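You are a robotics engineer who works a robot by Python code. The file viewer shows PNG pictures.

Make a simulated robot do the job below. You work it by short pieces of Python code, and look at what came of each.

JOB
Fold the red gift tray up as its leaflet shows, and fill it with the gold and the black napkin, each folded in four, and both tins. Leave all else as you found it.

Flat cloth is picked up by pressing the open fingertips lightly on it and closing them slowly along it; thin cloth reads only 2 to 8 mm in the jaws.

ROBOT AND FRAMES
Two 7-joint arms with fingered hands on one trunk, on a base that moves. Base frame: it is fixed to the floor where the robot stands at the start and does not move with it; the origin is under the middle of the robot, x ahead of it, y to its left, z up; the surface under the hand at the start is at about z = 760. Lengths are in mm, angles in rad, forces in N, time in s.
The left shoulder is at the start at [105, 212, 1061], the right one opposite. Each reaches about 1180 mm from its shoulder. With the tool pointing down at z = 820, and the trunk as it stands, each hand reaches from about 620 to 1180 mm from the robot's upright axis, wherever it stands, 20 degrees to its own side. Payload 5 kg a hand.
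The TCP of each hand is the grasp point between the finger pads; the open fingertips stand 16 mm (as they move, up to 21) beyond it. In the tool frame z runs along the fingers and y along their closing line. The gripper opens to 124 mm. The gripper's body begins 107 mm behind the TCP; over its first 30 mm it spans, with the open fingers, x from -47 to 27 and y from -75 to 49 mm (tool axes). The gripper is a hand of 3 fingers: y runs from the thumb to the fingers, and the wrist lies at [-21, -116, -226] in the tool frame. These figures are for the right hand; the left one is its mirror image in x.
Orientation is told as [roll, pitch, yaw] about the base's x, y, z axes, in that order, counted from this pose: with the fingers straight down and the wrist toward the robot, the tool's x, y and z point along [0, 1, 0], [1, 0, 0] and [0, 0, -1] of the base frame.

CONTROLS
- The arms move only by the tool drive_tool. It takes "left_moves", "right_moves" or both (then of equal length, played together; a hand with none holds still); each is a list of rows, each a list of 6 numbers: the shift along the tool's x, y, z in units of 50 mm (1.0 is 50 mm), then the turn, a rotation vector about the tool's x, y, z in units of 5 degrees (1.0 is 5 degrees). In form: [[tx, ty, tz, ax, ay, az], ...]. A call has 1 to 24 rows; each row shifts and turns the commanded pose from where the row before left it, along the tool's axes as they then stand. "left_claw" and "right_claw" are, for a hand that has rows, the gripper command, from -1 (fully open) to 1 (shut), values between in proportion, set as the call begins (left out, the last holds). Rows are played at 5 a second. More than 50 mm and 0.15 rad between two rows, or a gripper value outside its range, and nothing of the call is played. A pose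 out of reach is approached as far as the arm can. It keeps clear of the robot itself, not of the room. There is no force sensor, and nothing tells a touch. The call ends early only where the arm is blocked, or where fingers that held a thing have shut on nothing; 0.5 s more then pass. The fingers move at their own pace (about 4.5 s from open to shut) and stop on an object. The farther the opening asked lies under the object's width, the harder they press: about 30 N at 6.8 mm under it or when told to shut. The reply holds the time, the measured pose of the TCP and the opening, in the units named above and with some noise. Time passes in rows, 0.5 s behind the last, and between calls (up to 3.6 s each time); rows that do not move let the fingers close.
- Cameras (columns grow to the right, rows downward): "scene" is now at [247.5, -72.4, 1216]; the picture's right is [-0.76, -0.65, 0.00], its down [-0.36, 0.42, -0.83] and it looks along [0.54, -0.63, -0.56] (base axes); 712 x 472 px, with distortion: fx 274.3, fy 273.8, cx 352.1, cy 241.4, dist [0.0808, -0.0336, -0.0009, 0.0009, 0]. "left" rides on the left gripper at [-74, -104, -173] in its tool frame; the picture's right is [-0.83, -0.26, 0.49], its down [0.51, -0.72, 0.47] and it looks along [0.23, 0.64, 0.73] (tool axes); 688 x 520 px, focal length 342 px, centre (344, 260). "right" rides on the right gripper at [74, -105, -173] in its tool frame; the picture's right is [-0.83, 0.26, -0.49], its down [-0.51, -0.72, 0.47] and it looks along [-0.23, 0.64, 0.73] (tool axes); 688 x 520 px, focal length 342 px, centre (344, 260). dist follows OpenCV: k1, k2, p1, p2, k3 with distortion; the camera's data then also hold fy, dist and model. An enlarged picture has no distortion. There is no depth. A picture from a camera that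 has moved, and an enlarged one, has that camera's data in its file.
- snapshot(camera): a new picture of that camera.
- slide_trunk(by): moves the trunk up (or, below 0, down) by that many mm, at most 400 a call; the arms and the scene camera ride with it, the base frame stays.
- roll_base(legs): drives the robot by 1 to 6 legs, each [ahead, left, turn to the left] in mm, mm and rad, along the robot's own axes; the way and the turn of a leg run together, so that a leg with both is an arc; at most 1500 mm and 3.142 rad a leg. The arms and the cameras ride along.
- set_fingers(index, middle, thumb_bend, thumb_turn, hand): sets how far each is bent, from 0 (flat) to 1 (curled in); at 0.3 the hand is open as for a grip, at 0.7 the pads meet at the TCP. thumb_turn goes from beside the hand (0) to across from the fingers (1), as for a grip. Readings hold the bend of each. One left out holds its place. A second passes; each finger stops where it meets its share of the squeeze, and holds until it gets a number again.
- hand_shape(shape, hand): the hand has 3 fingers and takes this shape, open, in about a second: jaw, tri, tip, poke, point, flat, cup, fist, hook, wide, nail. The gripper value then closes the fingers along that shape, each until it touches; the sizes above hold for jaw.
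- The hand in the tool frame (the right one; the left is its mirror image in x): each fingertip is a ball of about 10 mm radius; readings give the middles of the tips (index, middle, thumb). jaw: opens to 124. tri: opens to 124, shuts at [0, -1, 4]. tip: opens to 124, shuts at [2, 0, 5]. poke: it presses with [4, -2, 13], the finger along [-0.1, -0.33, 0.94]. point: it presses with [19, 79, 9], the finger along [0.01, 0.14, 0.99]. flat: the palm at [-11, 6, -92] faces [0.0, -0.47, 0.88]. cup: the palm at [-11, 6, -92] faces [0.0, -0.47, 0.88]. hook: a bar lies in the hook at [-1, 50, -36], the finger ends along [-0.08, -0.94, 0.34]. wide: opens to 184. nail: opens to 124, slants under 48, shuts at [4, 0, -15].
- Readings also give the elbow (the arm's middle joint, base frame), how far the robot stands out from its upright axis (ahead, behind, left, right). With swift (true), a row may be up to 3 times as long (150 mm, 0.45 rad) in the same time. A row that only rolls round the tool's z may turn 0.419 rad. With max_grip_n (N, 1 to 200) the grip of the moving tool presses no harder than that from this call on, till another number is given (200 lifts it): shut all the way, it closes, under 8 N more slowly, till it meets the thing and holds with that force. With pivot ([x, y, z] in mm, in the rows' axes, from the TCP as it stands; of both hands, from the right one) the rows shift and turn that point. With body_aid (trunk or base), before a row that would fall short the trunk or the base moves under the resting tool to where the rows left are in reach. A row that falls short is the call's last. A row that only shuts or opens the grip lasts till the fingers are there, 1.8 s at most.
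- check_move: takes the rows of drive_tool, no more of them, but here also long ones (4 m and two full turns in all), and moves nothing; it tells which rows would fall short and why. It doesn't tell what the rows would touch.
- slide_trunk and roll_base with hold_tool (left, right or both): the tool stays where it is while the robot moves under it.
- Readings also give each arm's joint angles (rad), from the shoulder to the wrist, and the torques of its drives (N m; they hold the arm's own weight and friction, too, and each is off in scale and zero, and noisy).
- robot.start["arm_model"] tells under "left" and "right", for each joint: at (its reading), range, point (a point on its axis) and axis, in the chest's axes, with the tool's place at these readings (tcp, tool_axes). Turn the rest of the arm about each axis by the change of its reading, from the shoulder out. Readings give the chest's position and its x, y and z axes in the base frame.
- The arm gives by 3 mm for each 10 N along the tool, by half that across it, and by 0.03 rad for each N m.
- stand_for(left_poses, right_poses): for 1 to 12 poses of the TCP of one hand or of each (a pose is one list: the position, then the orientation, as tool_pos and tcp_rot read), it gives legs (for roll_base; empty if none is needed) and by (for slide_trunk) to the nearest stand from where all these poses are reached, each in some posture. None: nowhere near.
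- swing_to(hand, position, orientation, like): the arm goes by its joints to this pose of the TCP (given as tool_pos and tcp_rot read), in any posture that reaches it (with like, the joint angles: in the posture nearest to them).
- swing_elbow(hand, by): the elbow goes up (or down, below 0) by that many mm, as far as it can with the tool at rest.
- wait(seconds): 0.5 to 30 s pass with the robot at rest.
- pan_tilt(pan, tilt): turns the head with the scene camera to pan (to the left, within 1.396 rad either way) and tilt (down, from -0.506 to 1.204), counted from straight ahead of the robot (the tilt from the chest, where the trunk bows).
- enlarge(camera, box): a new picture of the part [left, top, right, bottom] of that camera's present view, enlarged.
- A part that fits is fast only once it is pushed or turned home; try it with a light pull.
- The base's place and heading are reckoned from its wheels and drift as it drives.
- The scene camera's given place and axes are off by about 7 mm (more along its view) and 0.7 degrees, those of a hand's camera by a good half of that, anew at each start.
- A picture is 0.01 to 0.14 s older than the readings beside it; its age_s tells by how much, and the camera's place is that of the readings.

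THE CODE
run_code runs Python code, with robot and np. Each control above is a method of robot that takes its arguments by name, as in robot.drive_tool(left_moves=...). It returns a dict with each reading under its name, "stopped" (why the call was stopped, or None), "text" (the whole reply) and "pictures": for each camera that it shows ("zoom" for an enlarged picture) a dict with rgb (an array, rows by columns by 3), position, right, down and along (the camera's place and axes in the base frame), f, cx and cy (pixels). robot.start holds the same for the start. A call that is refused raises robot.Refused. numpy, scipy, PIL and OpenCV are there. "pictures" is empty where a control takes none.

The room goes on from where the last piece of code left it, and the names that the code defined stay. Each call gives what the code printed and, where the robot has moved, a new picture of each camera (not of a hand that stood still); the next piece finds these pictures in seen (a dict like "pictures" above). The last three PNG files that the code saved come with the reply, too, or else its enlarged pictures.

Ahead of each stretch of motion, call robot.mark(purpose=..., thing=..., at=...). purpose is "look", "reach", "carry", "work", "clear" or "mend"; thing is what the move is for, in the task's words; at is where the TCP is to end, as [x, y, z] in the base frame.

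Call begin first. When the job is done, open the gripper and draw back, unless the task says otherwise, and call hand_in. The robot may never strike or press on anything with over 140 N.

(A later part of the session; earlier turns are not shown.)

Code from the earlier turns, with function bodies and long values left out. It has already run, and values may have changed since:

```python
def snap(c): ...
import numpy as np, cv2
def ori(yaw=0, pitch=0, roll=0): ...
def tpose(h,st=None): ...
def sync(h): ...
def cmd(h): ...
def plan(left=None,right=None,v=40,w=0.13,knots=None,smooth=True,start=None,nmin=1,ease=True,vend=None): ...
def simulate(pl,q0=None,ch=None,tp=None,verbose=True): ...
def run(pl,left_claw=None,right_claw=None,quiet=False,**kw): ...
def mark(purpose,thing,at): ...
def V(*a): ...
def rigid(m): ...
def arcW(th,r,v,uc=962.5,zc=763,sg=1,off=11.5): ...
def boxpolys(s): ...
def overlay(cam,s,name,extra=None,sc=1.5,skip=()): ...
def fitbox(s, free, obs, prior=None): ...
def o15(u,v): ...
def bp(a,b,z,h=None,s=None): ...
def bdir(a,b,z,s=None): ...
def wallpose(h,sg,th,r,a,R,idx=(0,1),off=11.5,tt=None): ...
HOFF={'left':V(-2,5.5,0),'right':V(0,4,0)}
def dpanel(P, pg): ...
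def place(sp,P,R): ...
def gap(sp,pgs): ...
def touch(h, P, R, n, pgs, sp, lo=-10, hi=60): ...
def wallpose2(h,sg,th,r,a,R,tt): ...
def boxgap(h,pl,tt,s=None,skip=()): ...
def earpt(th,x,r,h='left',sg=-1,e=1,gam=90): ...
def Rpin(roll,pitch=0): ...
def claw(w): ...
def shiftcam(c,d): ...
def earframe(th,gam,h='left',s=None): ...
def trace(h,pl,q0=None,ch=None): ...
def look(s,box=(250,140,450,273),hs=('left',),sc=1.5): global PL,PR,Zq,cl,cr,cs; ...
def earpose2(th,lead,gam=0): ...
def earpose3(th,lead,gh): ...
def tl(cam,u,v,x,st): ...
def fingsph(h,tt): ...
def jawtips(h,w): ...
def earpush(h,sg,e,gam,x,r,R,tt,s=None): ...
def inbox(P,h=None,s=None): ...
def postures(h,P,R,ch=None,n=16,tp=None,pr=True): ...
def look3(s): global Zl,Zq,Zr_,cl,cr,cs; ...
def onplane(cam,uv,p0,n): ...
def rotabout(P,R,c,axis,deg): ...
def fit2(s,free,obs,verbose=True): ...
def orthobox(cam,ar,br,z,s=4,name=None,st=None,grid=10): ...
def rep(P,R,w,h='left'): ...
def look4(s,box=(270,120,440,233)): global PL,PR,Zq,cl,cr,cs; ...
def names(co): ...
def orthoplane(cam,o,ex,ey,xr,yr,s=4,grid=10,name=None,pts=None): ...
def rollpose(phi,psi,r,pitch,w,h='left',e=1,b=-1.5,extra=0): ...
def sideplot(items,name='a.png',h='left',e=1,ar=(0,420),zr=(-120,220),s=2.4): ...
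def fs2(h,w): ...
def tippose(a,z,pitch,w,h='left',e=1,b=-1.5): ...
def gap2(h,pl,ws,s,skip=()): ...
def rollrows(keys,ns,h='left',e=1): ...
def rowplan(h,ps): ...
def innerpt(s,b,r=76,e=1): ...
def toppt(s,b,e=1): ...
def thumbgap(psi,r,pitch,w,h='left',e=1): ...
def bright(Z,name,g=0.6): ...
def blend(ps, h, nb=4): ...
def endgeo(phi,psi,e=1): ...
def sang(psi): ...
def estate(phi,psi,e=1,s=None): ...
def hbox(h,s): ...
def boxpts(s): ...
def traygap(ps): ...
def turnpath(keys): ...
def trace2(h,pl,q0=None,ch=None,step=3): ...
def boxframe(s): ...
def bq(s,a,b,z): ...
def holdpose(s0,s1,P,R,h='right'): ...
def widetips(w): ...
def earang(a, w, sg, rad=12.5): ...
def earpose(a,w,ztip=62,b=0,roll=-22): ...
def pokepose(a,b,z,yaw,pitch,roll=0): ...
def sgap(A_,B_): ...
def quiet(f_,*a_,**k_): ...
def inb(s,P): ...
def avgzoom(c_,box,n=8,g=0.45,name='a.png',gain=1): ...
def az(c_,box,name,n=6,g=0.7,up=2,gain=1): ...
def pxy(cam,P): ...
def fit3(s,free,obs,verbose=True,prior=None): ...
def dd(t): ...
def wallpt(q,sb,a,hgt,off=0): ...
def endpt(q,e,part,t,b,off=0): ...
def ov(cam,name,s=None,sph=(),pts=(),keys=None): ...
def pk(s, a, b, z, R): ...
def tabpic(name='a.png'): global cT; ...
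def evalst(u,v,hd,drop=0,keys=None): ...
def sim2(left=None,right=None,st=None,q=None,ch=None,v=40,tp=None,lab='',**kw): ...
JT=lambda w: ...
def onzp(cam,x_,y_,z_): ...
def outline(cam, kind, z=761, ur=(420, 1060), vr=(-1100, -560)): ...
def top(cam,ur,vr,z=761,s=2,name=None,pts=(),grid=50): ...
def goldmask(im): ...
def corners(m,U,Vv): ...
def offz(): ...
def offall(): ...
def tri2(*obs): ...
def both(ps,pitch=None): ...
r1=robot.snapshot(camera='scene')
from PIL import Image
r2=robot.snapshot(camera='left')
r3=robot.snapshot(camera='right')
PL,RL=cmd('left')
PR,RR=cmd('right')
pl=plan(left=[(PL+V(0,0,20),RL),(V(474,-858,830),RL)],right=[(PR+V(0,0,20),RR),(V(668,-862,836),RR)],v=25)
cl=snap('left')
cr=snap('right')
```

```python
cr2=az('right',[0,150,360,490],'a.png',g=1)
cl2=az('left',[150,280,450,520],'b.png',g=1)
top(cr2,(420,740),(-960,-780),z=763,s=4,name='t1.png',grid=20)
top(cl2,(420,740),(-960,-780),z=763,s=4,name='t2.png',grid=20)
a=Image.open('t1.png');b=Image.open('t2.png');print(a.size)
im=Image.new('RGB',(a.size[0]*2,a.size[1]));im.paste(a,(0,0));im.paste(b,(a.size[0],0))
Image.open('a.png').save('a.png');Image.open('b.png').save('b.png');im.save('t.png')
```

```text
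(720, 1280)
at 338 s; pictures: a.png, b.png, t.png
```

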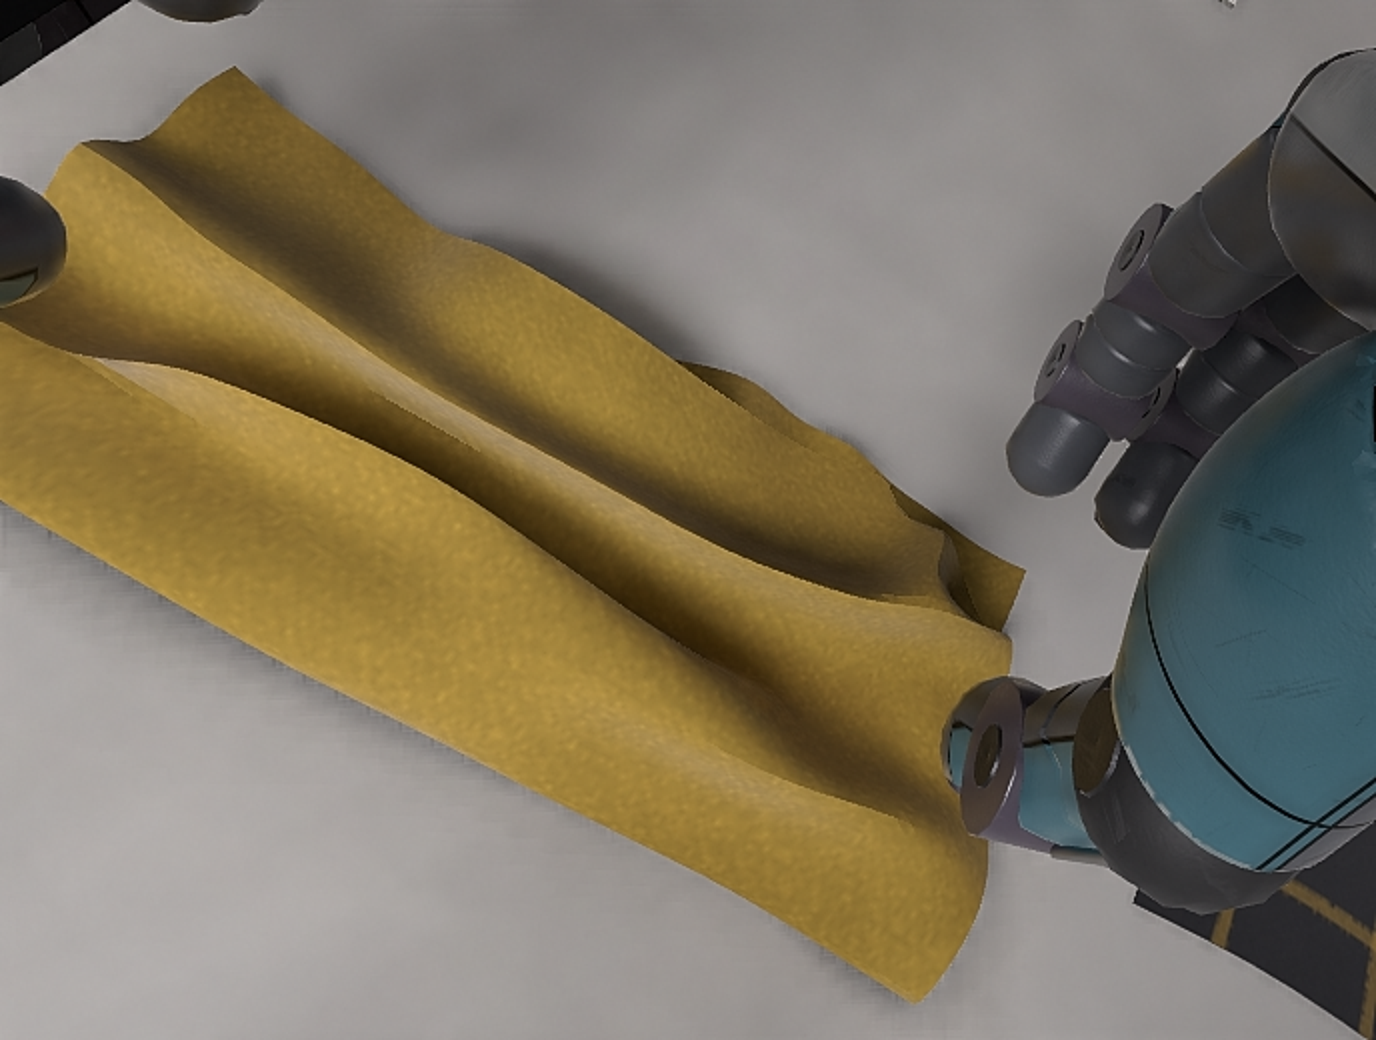

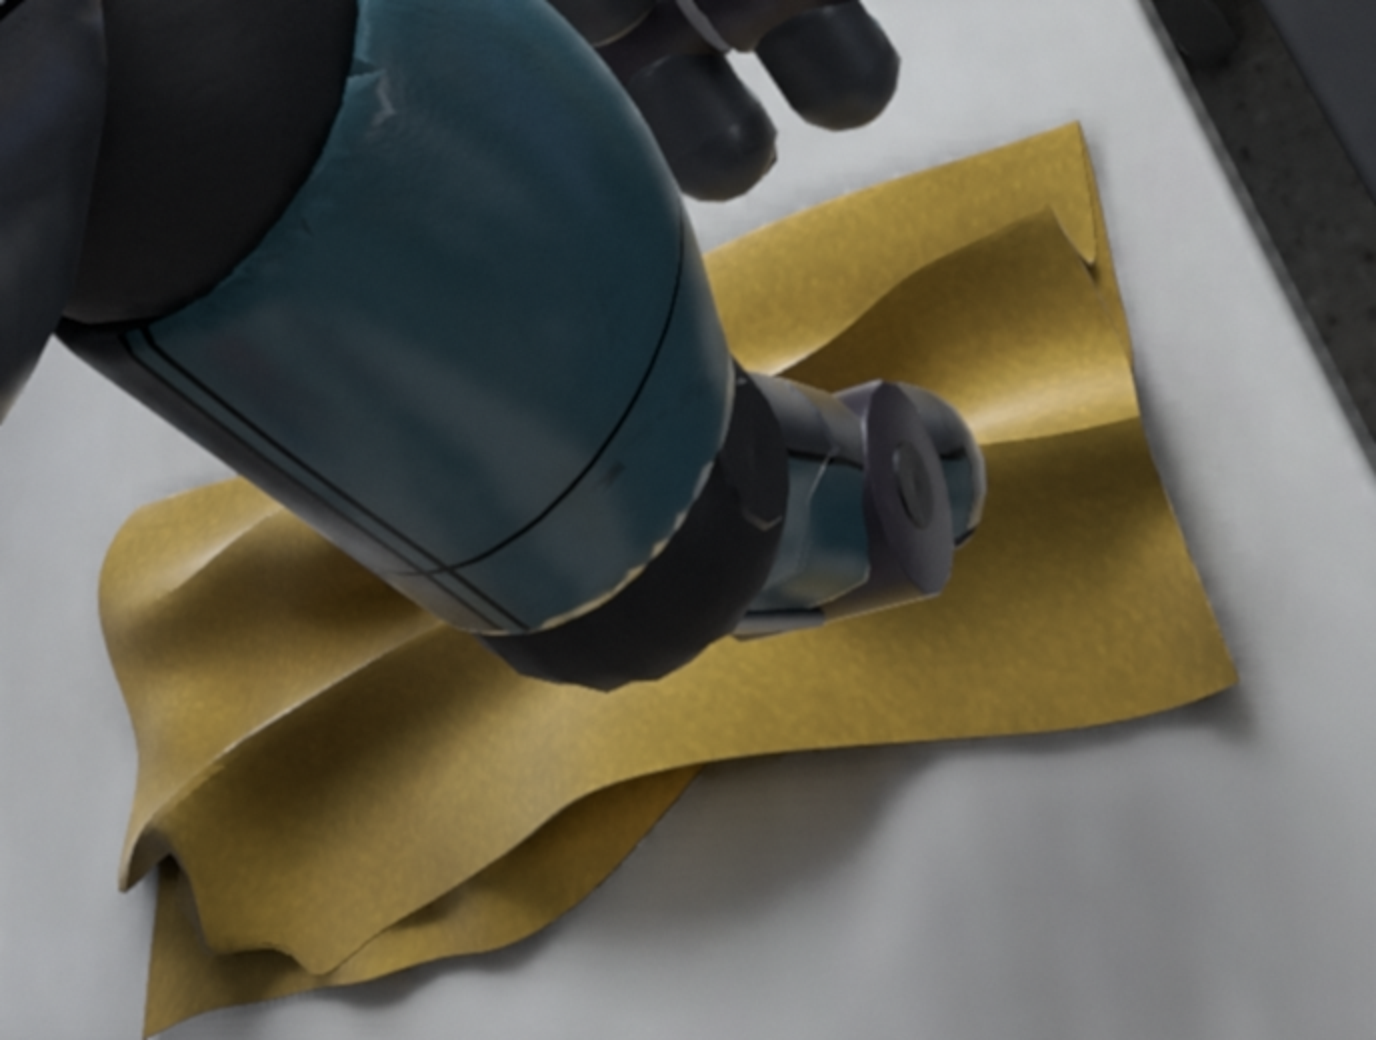

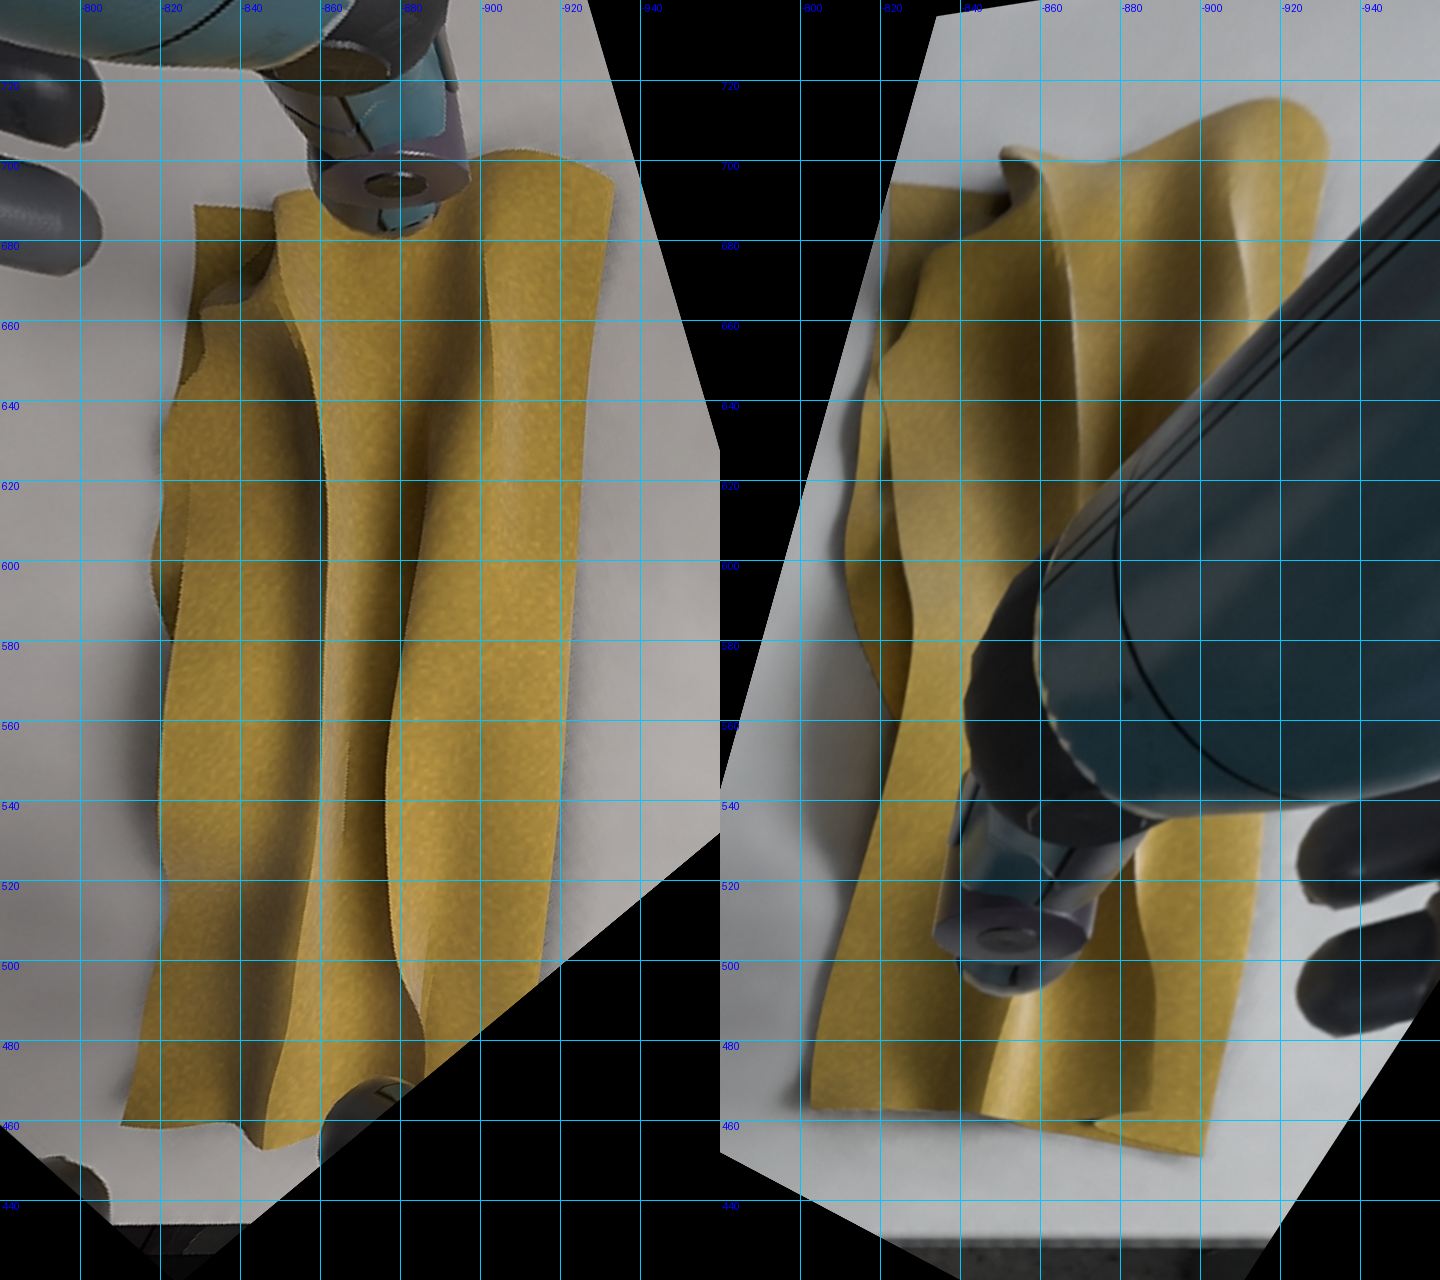

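```python
for w_ in (0,20,40,55,70,85,100,124): print(w_,np.round(jawtips('left',w_),1).tolist(),np.round(jawtips('right',w_),1).tolist())
offall()
print(HOFF)
```

```text
0 [[-8.5, 9.0, 5.0], [16.0, 9.5, 5.0], [0.0, -10.5, 3.5]] [[8.5, 9.0, 5.0], [-16.0, 9.5, 5.0], [0.0, -10.5, 3.5]]
20 [[-8.5, 19.0, 5.0], [16.0, 19.5, 5.0], [0.0, -20.5, 3.5]] [[8.5, 19.0, 5.0], [-16.0, 19.5, 5.0], [0.0, -20.5, 3.5]]
40 [[-8.5, 29.0, 5.0], [16.0, 29.5, 5.0], [0.0, -30.5, 3.5]] [[8.5, 29.0, 5.0], [-16.0, 29.5, 5.0], [0.0, -30.5, 3.5]]
55 [[-8.5, 36.5, 5.0], [16.0, 37.0, 5.0], [0.0, -38.0, 3.5]] [[8.5, 36.5, 5.0], [-16.0, 37.0, 5.0], [0.0, -38.0, 3.5]]
70 [[-8.5, 44.0, 5.0], [16.0, 44.5, 5.0], [0.0, -45.5, 3.5]] [[8.5, 44.0, 5.0], [-16.0, 44.5, 5.0], [0.0, -45.5, 3.5]]
85 [[-8.5, 51.5, 5.0], [16.0, 52.0, 5.0], [0.0, -53.0, 3.5]] [[8.5, 51.5, 5.0], [-16.0, 52.0, 5.0], [0.0, -53.0, 3.5]]
100 [[-8.5, 59.0, 5.0], [16.0, 59.5, 5.0], [0.0, -60.5, 3.5]] [[8.5, 59.0, 5.0], [-16.0, 59.5, 5.0], [0.0, -60.5, 3.5]]
124 [[-8.5, 71.0, 5.0], [16.0, 71.5, 5.0], [0.0, -72.5, 3.5]] [[8.5, 71.0, 5.0], [-16.0, 71.5, 5.0], [0.0, -72.5, 3.5]]
left dz -0.3 z 829.7 rot(tool) [ 0.09 -0.   -0.11] w 39.2 tips [[-8.6, 29.8, 5.0], [15.7, 29.7, 4.8], [0.1, -30.7, 4.1]]
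right dz 1.7 z 837.7 rot(tool) [-0.13  0.    0.1 ] w 41.0 tips [[8.8, 31.0, 4.9], [-16.1, 28.8, 5.5], [0.3, -30.8, 2.6]]
{'left': array([-2.5,  4.5, -6. ]), 'right': array([0., 4., 3.])}
at 338 s; pictures: none, as the robot has not moved
```

```python
def azt(c_,box,name,n=6,g=1,up=2,gain=1):
    cam=az(c_,box,name,n=n,g=g,up=up,gain=gain)
    if c_!='scene':
        c2=dict(shiftcam(cam,-HOFF[c_]));c2['up']=cam['up'];c2['img']=cam['img'];return c2
    return cam
crt=azt('right',[0,150,360,490],'a.png'); clt=azt('left',[150,280,450,520],'b.png')
ZT={'left':759.3,'right':763.5}
print('right cam')
for nm,px in dict(nearhem=(236,68),under_far=(1025,571),crease_far=(918,1001),crease_mid=(300,675),crease_n=(5,505)).items(): print(nm,onzp(crt,*px,ZT['right']+2).round(1))
print('left cam')
for nm,px in dict(nearhem=(1238,685),under_far=(143,1036),crease_near=(1079,122),crease_mid=(710,252)).items(): print(nm,onzp(clt,*px,ZT['left']+2).round(1))
print('ridge2 near end',tri2((crt,(81,143)),(clt,(1139,417))))
print('ridge2 far end',tri2((crt,(1008,640)),(clt,(124,888))))
print('near hem',tri2((crt,(236,68)),(clt,(1238,685))))
print('under far',tri2((crt,(1025,571)),(clt,(143,1036))))
print('top far corner',tri2((crt,(892,487)),(clt,(322,974))))
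print('top far b',tri2((crt,(942,533)),(clt,(212,948))))
print(crt['position'] if 'position' in crt else crt.keys())
```

```text
right cam
nearhem [ 459.2 -806.1  765.5]
under_far [ 689.  -824.5  765.5]
crease_far [ 694.9 -928.8  765.5]
crease_mid [ 553.2 -917.4  765.5]
crease_n [ 495.2 -910.8  765.5]
left cam
nearhem [ 459.6 -796.9  761.3]
under_far [ 686.6 -817.3  761.3]
crease_near [ 447.5 -893.   761.3]
crease_mid [ 529.9 -908.2  761.3]
ridge2 near end (array([ 455. , -839.4,  765.8]), [3.0, 3.0])
ridge2 far end (array([ 691.3, -843.8,  763.2]), [0.2, 0.2])
near hem (array([ 457.8, -799.6,  758.9]), [3.2, 3.2])
under far (array([ 693. , -818.8,  755.7]), [0.2, 0.2])
top far corner (array([ 646.9, -815.4,  755.3]), [0.0, 0.0])
top far b (array([ 663.1, -825.5,  765.4]), [0.8, 0.8])
[ 590.94859853 -961.70807216 1013.48760121]
at 338 s; pictures: a.png, b.png
```

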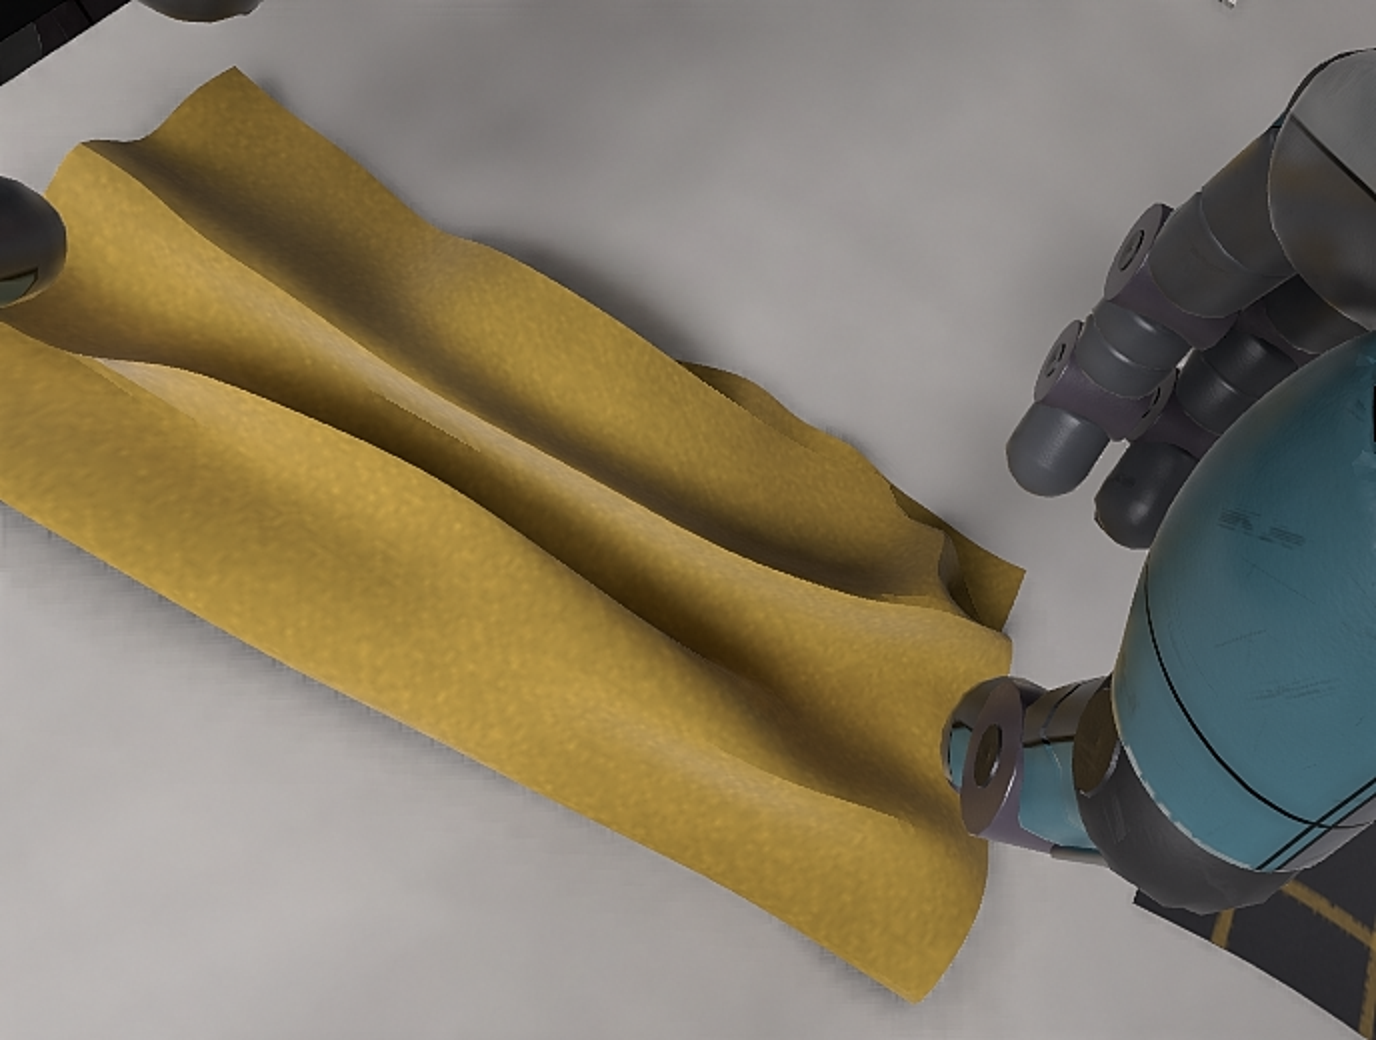

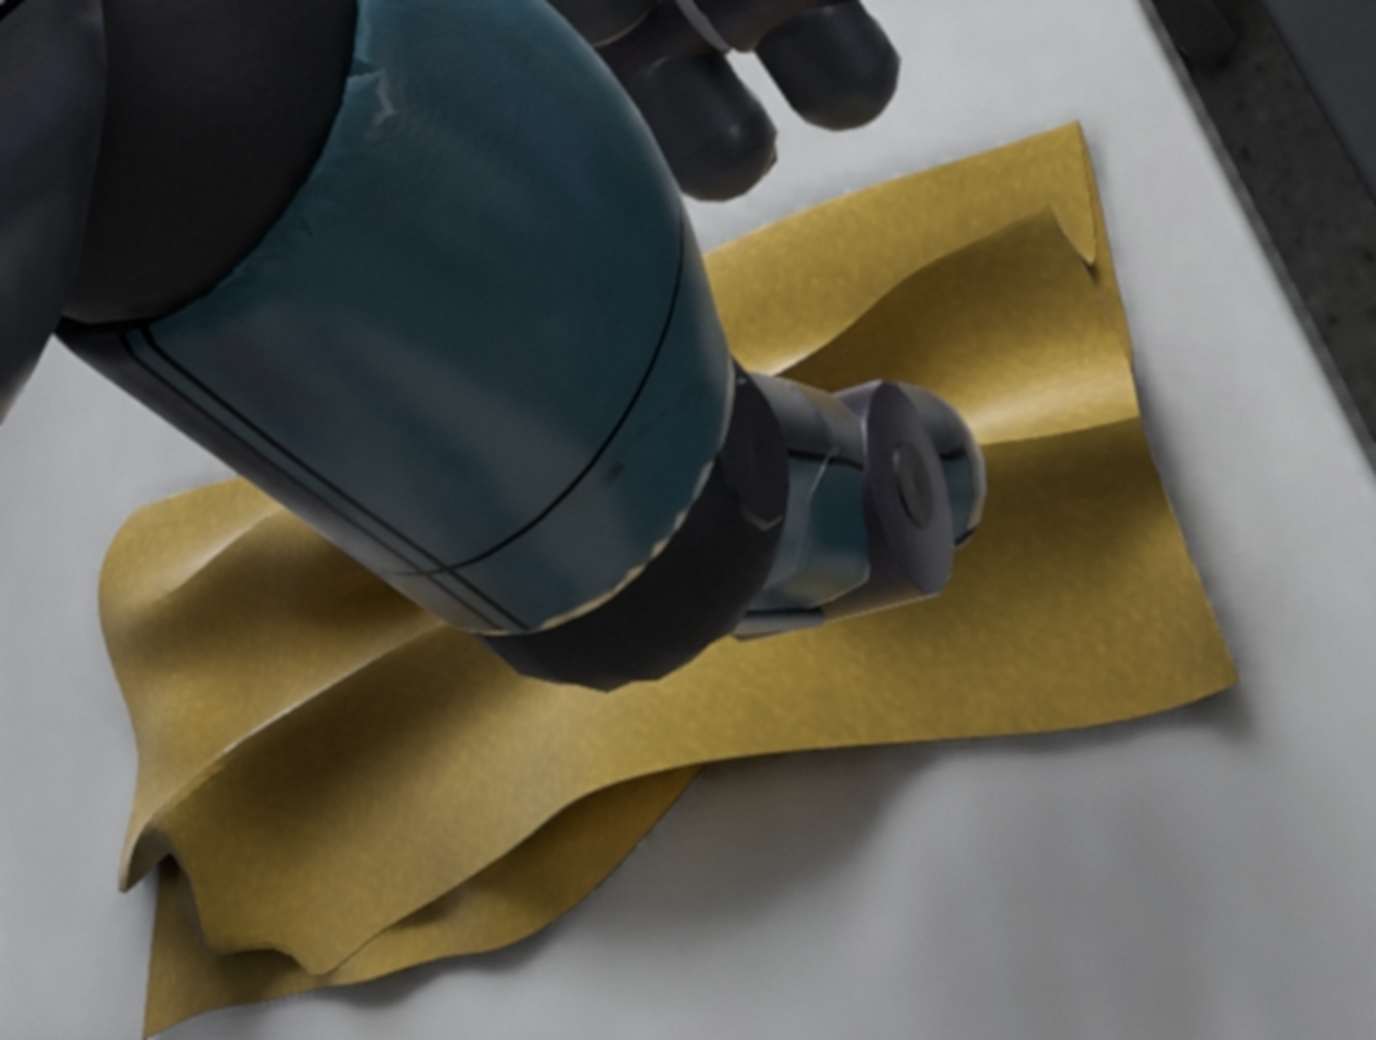

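```python
RLs=ori(-93,0.2); RRs=ori(87,-0.7)
pL=V(495,-859.5,771.5); pR=V(620,-868.5,775.5)
pl=plan(left=[(pL+V(0,0,18),RLs),(pL,RLs)],right=[(pR+V(0,0,18),RRs),(pR,RRs)],v=16)
simulate(pl,tp=JT(58))
mark('mend','gold napkin',pL)
run(pl,left_claw=claw(55),right_claw=claw(58),quiet=True)
offall()
crt=azt('right',[0,130,430,480],'a.png',n=3); clt=azt('left',[90,220,470,520],'b.png',n=3)
```

```text
sim left 7 rows {'leaf': 44, 'table': -4, 'wall': 503, 'err': 0, 'dq': 0} q [ 0.94  0.12 -1.58  1.71  0.77 -0.93 -0.02] elbow [ 514. -302. 1020.]
sim right 7 rows {'leaf': 308, 'table': -1, 'wall': 349, 'err': 0, 'dq': 0} q [ 1.18  1.22 -1.7   1.79  1.96 -0.68 -1.38] elbow [  334. -1184.  1257.]
between arms 57
left dz 2.0 z 773.5 rot(tool) [ 0.2   0.   -0.13] w 53.0 tips [[-7.9, 36.6, 4.9], [16.1, 36.8, 4.6], [0.4, -37.6, 4.5]]
right dz 2.2 z 777.7 rot(tool) [0.04 0.   0.19] w 57.2 tips [[7.5, 38.7, 5.4], [-16.3, 37.9, 3.8], [-0.1, -39.6, 3.2]]
at 340 s; pictures: scene, right, left, a.png, b.png
```

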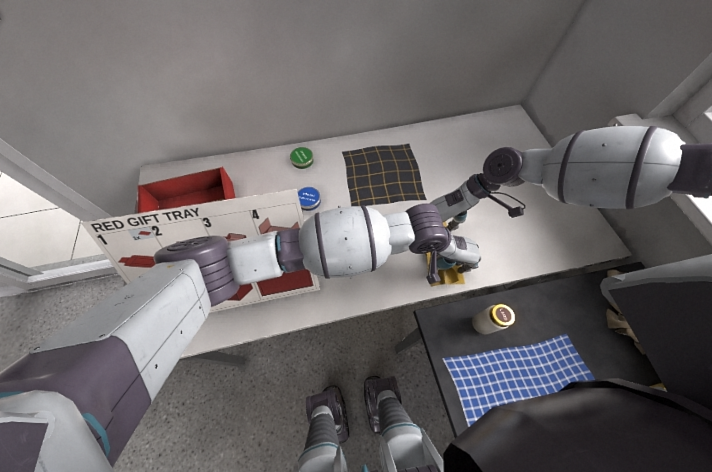

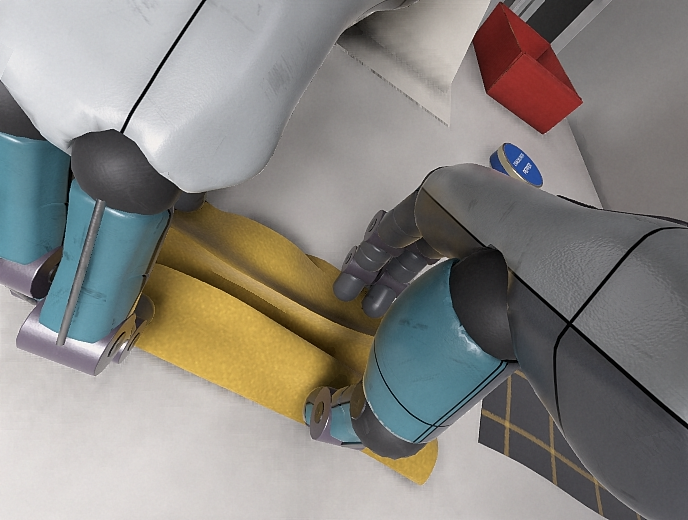

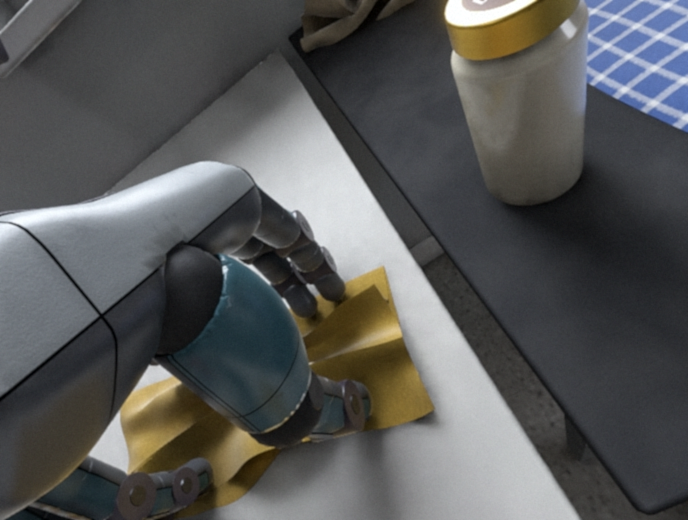

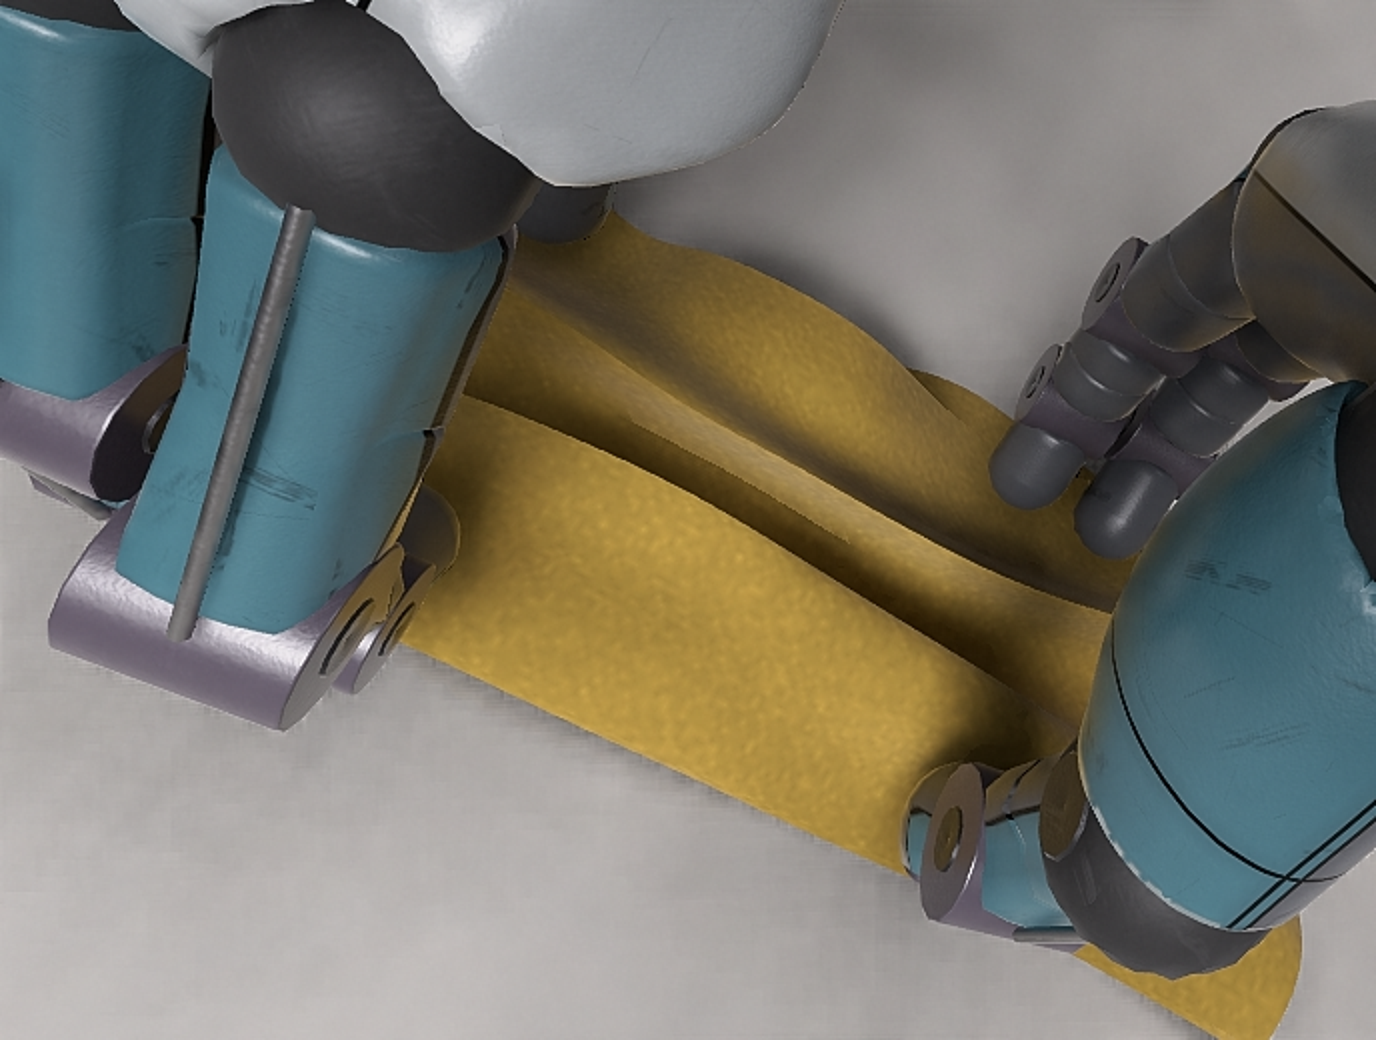

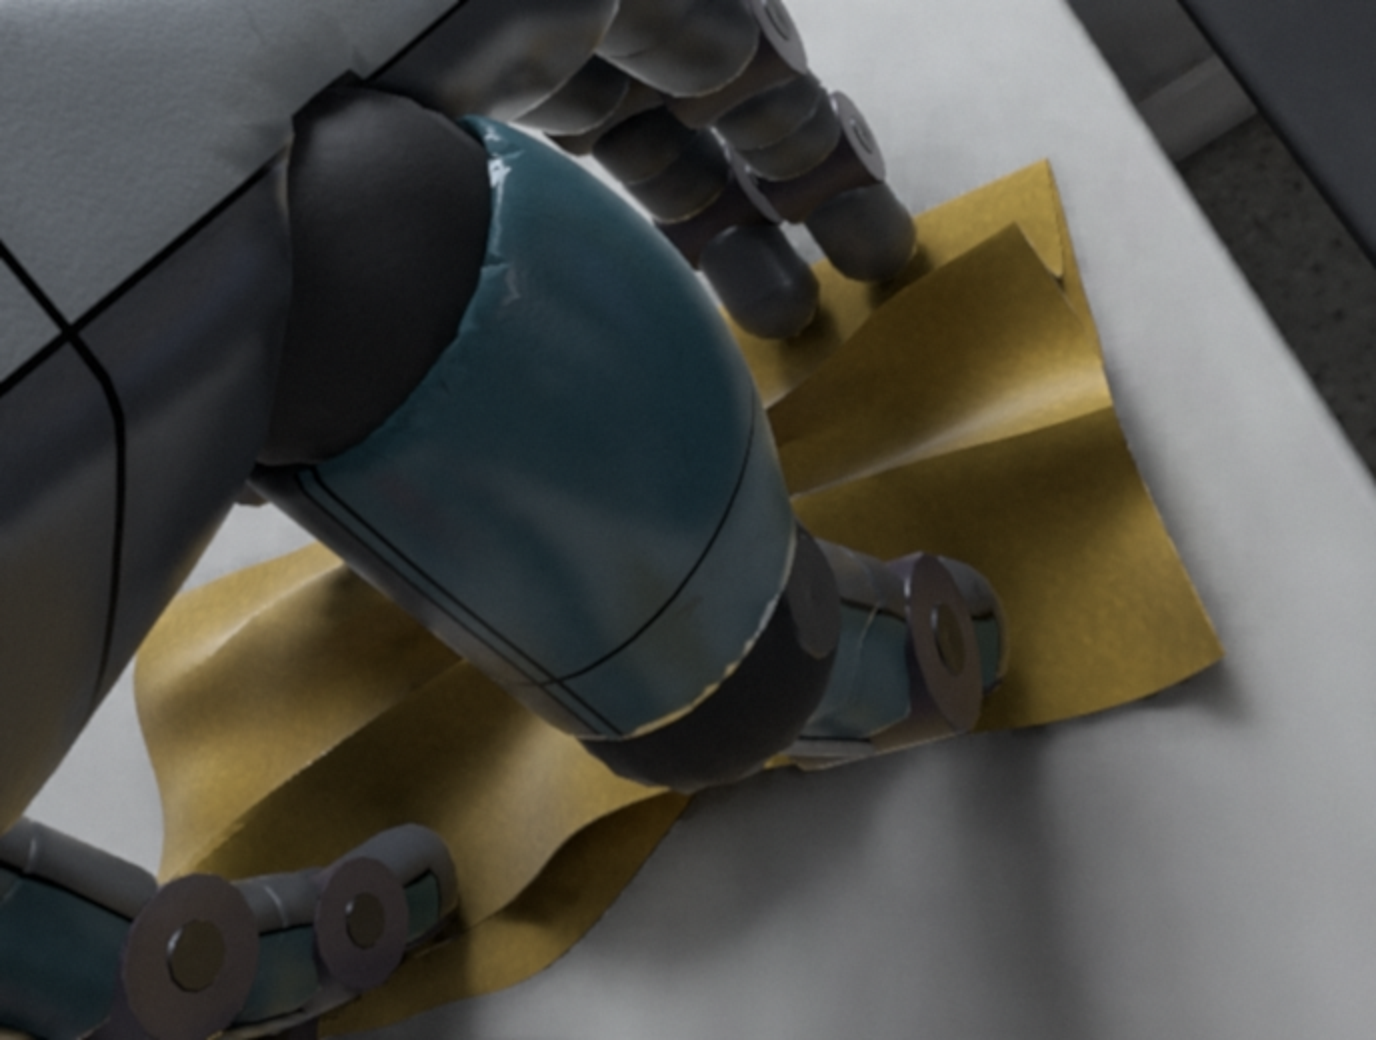

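```python
cs=az('scene',[415,245,485,295],'a.png',n=10,g=0.7)
c_=azt('left',[375,330,450,430],'b.png',n=8,g=0.6)
c_=azt('left',[200,410,330,500],'c.png',n=8,g=0.6)
print(cs['position'])
```

```text
[ 274.96155638 -541.25466011 1509.36469548]
at 340 s; pictures: a.png, b.png, c.png
```

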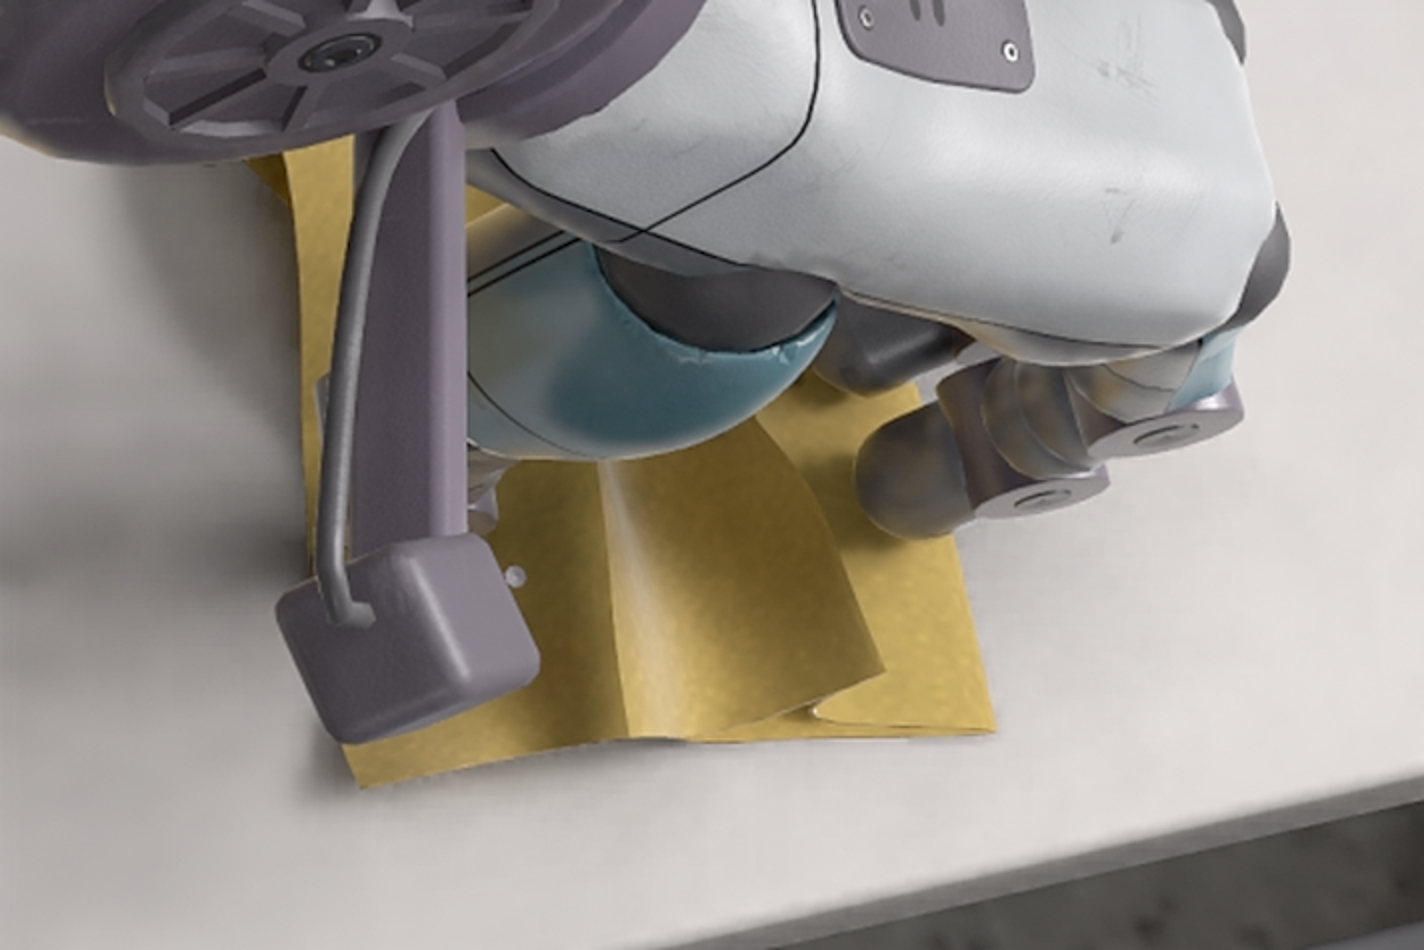

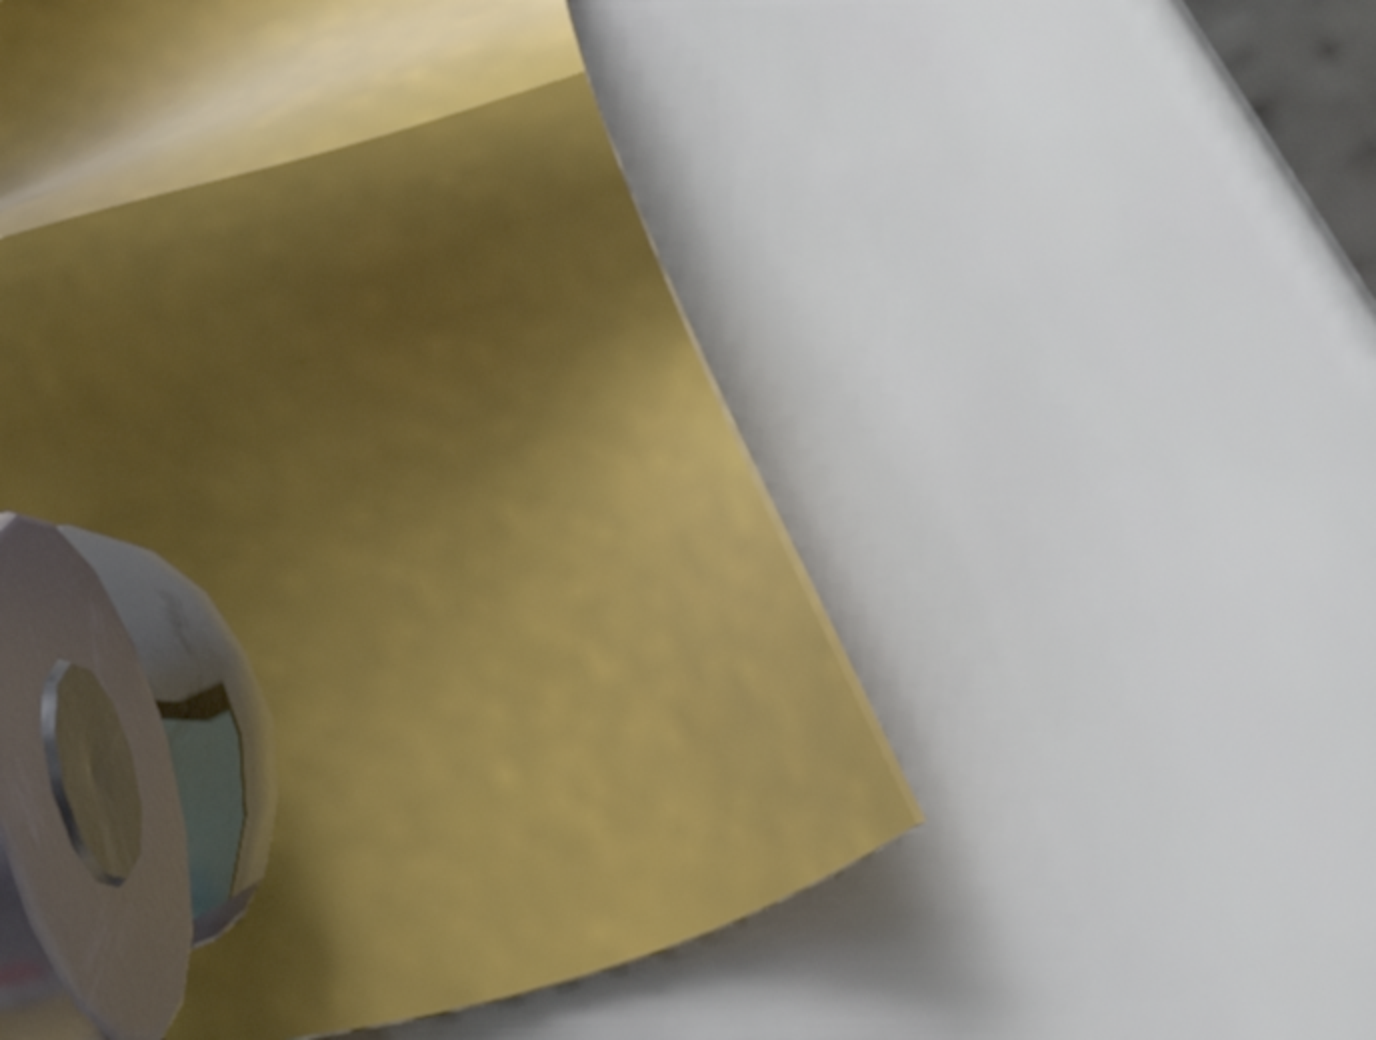

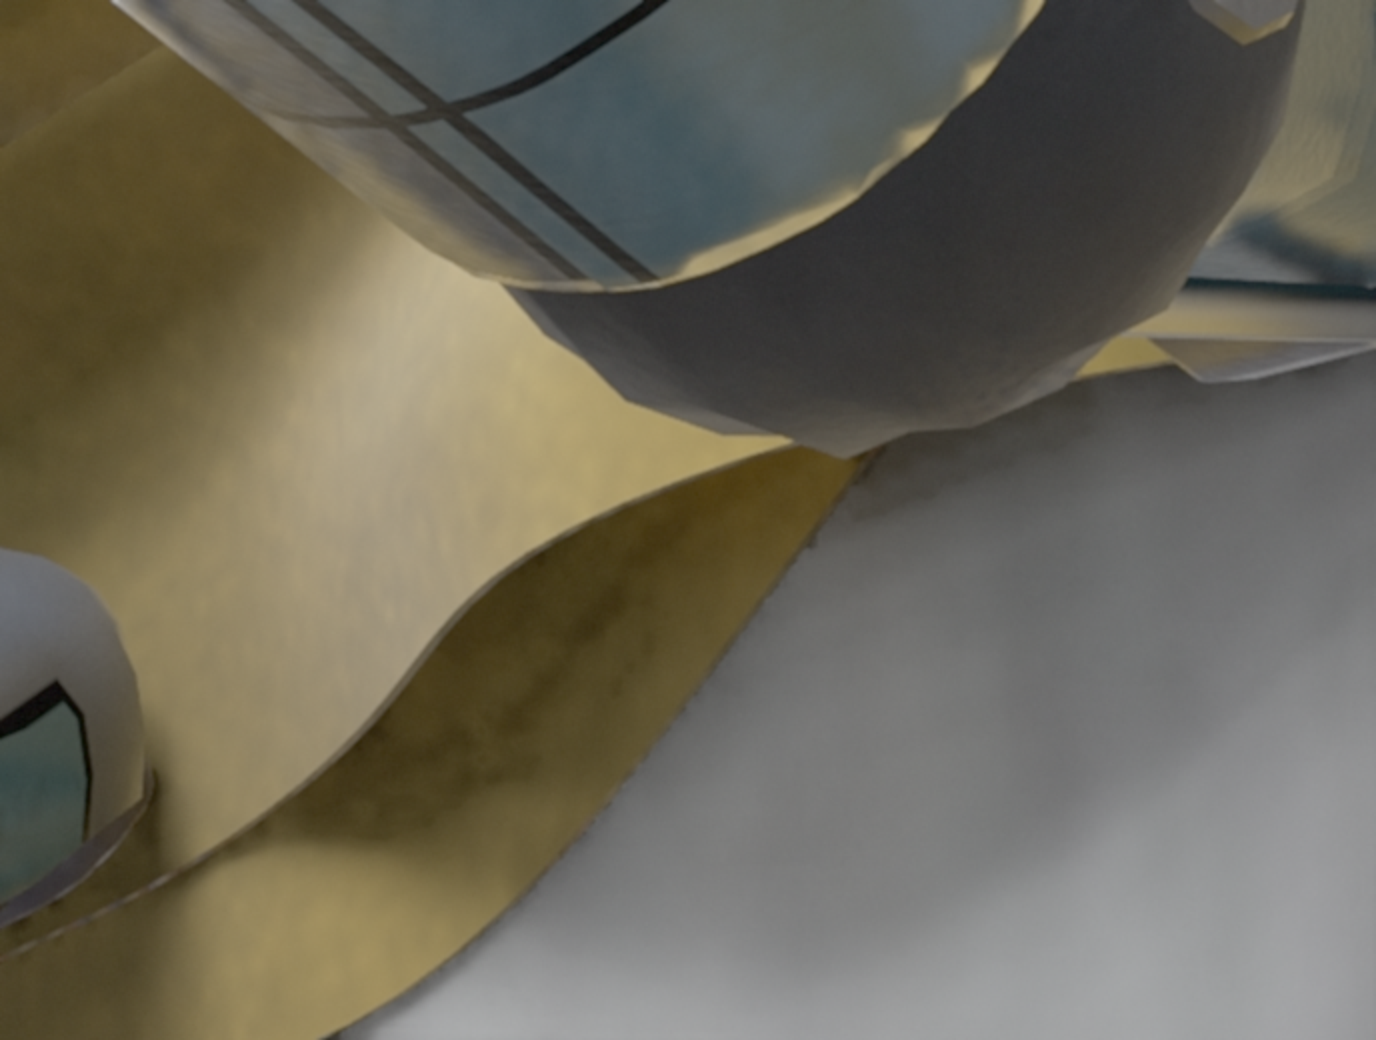

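```python
dv=V(-1,-19,0)
n=8
pl={'left':[(pL+V(0,0,-0.5)+(dv+V(-3,0,0))*(i+1)/n,RLs) for i in range(n)],'right':[(pR+V(0,0,-0.5)+(dv+V(5,0,0))*(i+1)/n,RRs) for i in range(n)]}
simulate(pl,tp=JT(95))
mark('mend','gold napkin',pl['left'][-1][0])
run(pl,left_claw=claw(94),right_claw=claw(97),quiet=True)
offall()
crt=azt('right',[0,130,430,480],'a.png',n=3); clt=azt('left',[90,220,470,520],'b.png',n=3)
```

```text
sim left 7 rows {'leaf': 44, 'table': -5, 'wall': 505, 'err': 0, 'dq': 0} q [ 0.94  0.08 -1.59  1.68  0.77 -0.93 -0.01] elbow [ 514. -321. 1019.]
sim right 7 rows {'leaf': 300, 'table': -2, 'wall': 399, 'err': 0, 'dq': 0} q [ 1.18  1.23 -1.69  1.76  2.01 -0.71 -1.43] elbow [  330. -1185.  1260.]
between arms 57
left dz 1.4 z 772.4 rot(tool) [-0.09  0.12 -0.19] w 96.8 tips [[-7.5, 56.2, 5.2], [14.5, 56.3, 4.9], [-0.2, -58.1, 4.1]]
right dz 2.8 z 777.8 rot(tool) [-0.18 -0.11  0.08] w 97.2 tips [[8.2, 57.9, 5.4], [-16.0, 58.3, 3.3], [-0.1, -59.6, 2.9]]
at 342 s; pictures: scene, right, left, a.png, b.png
```

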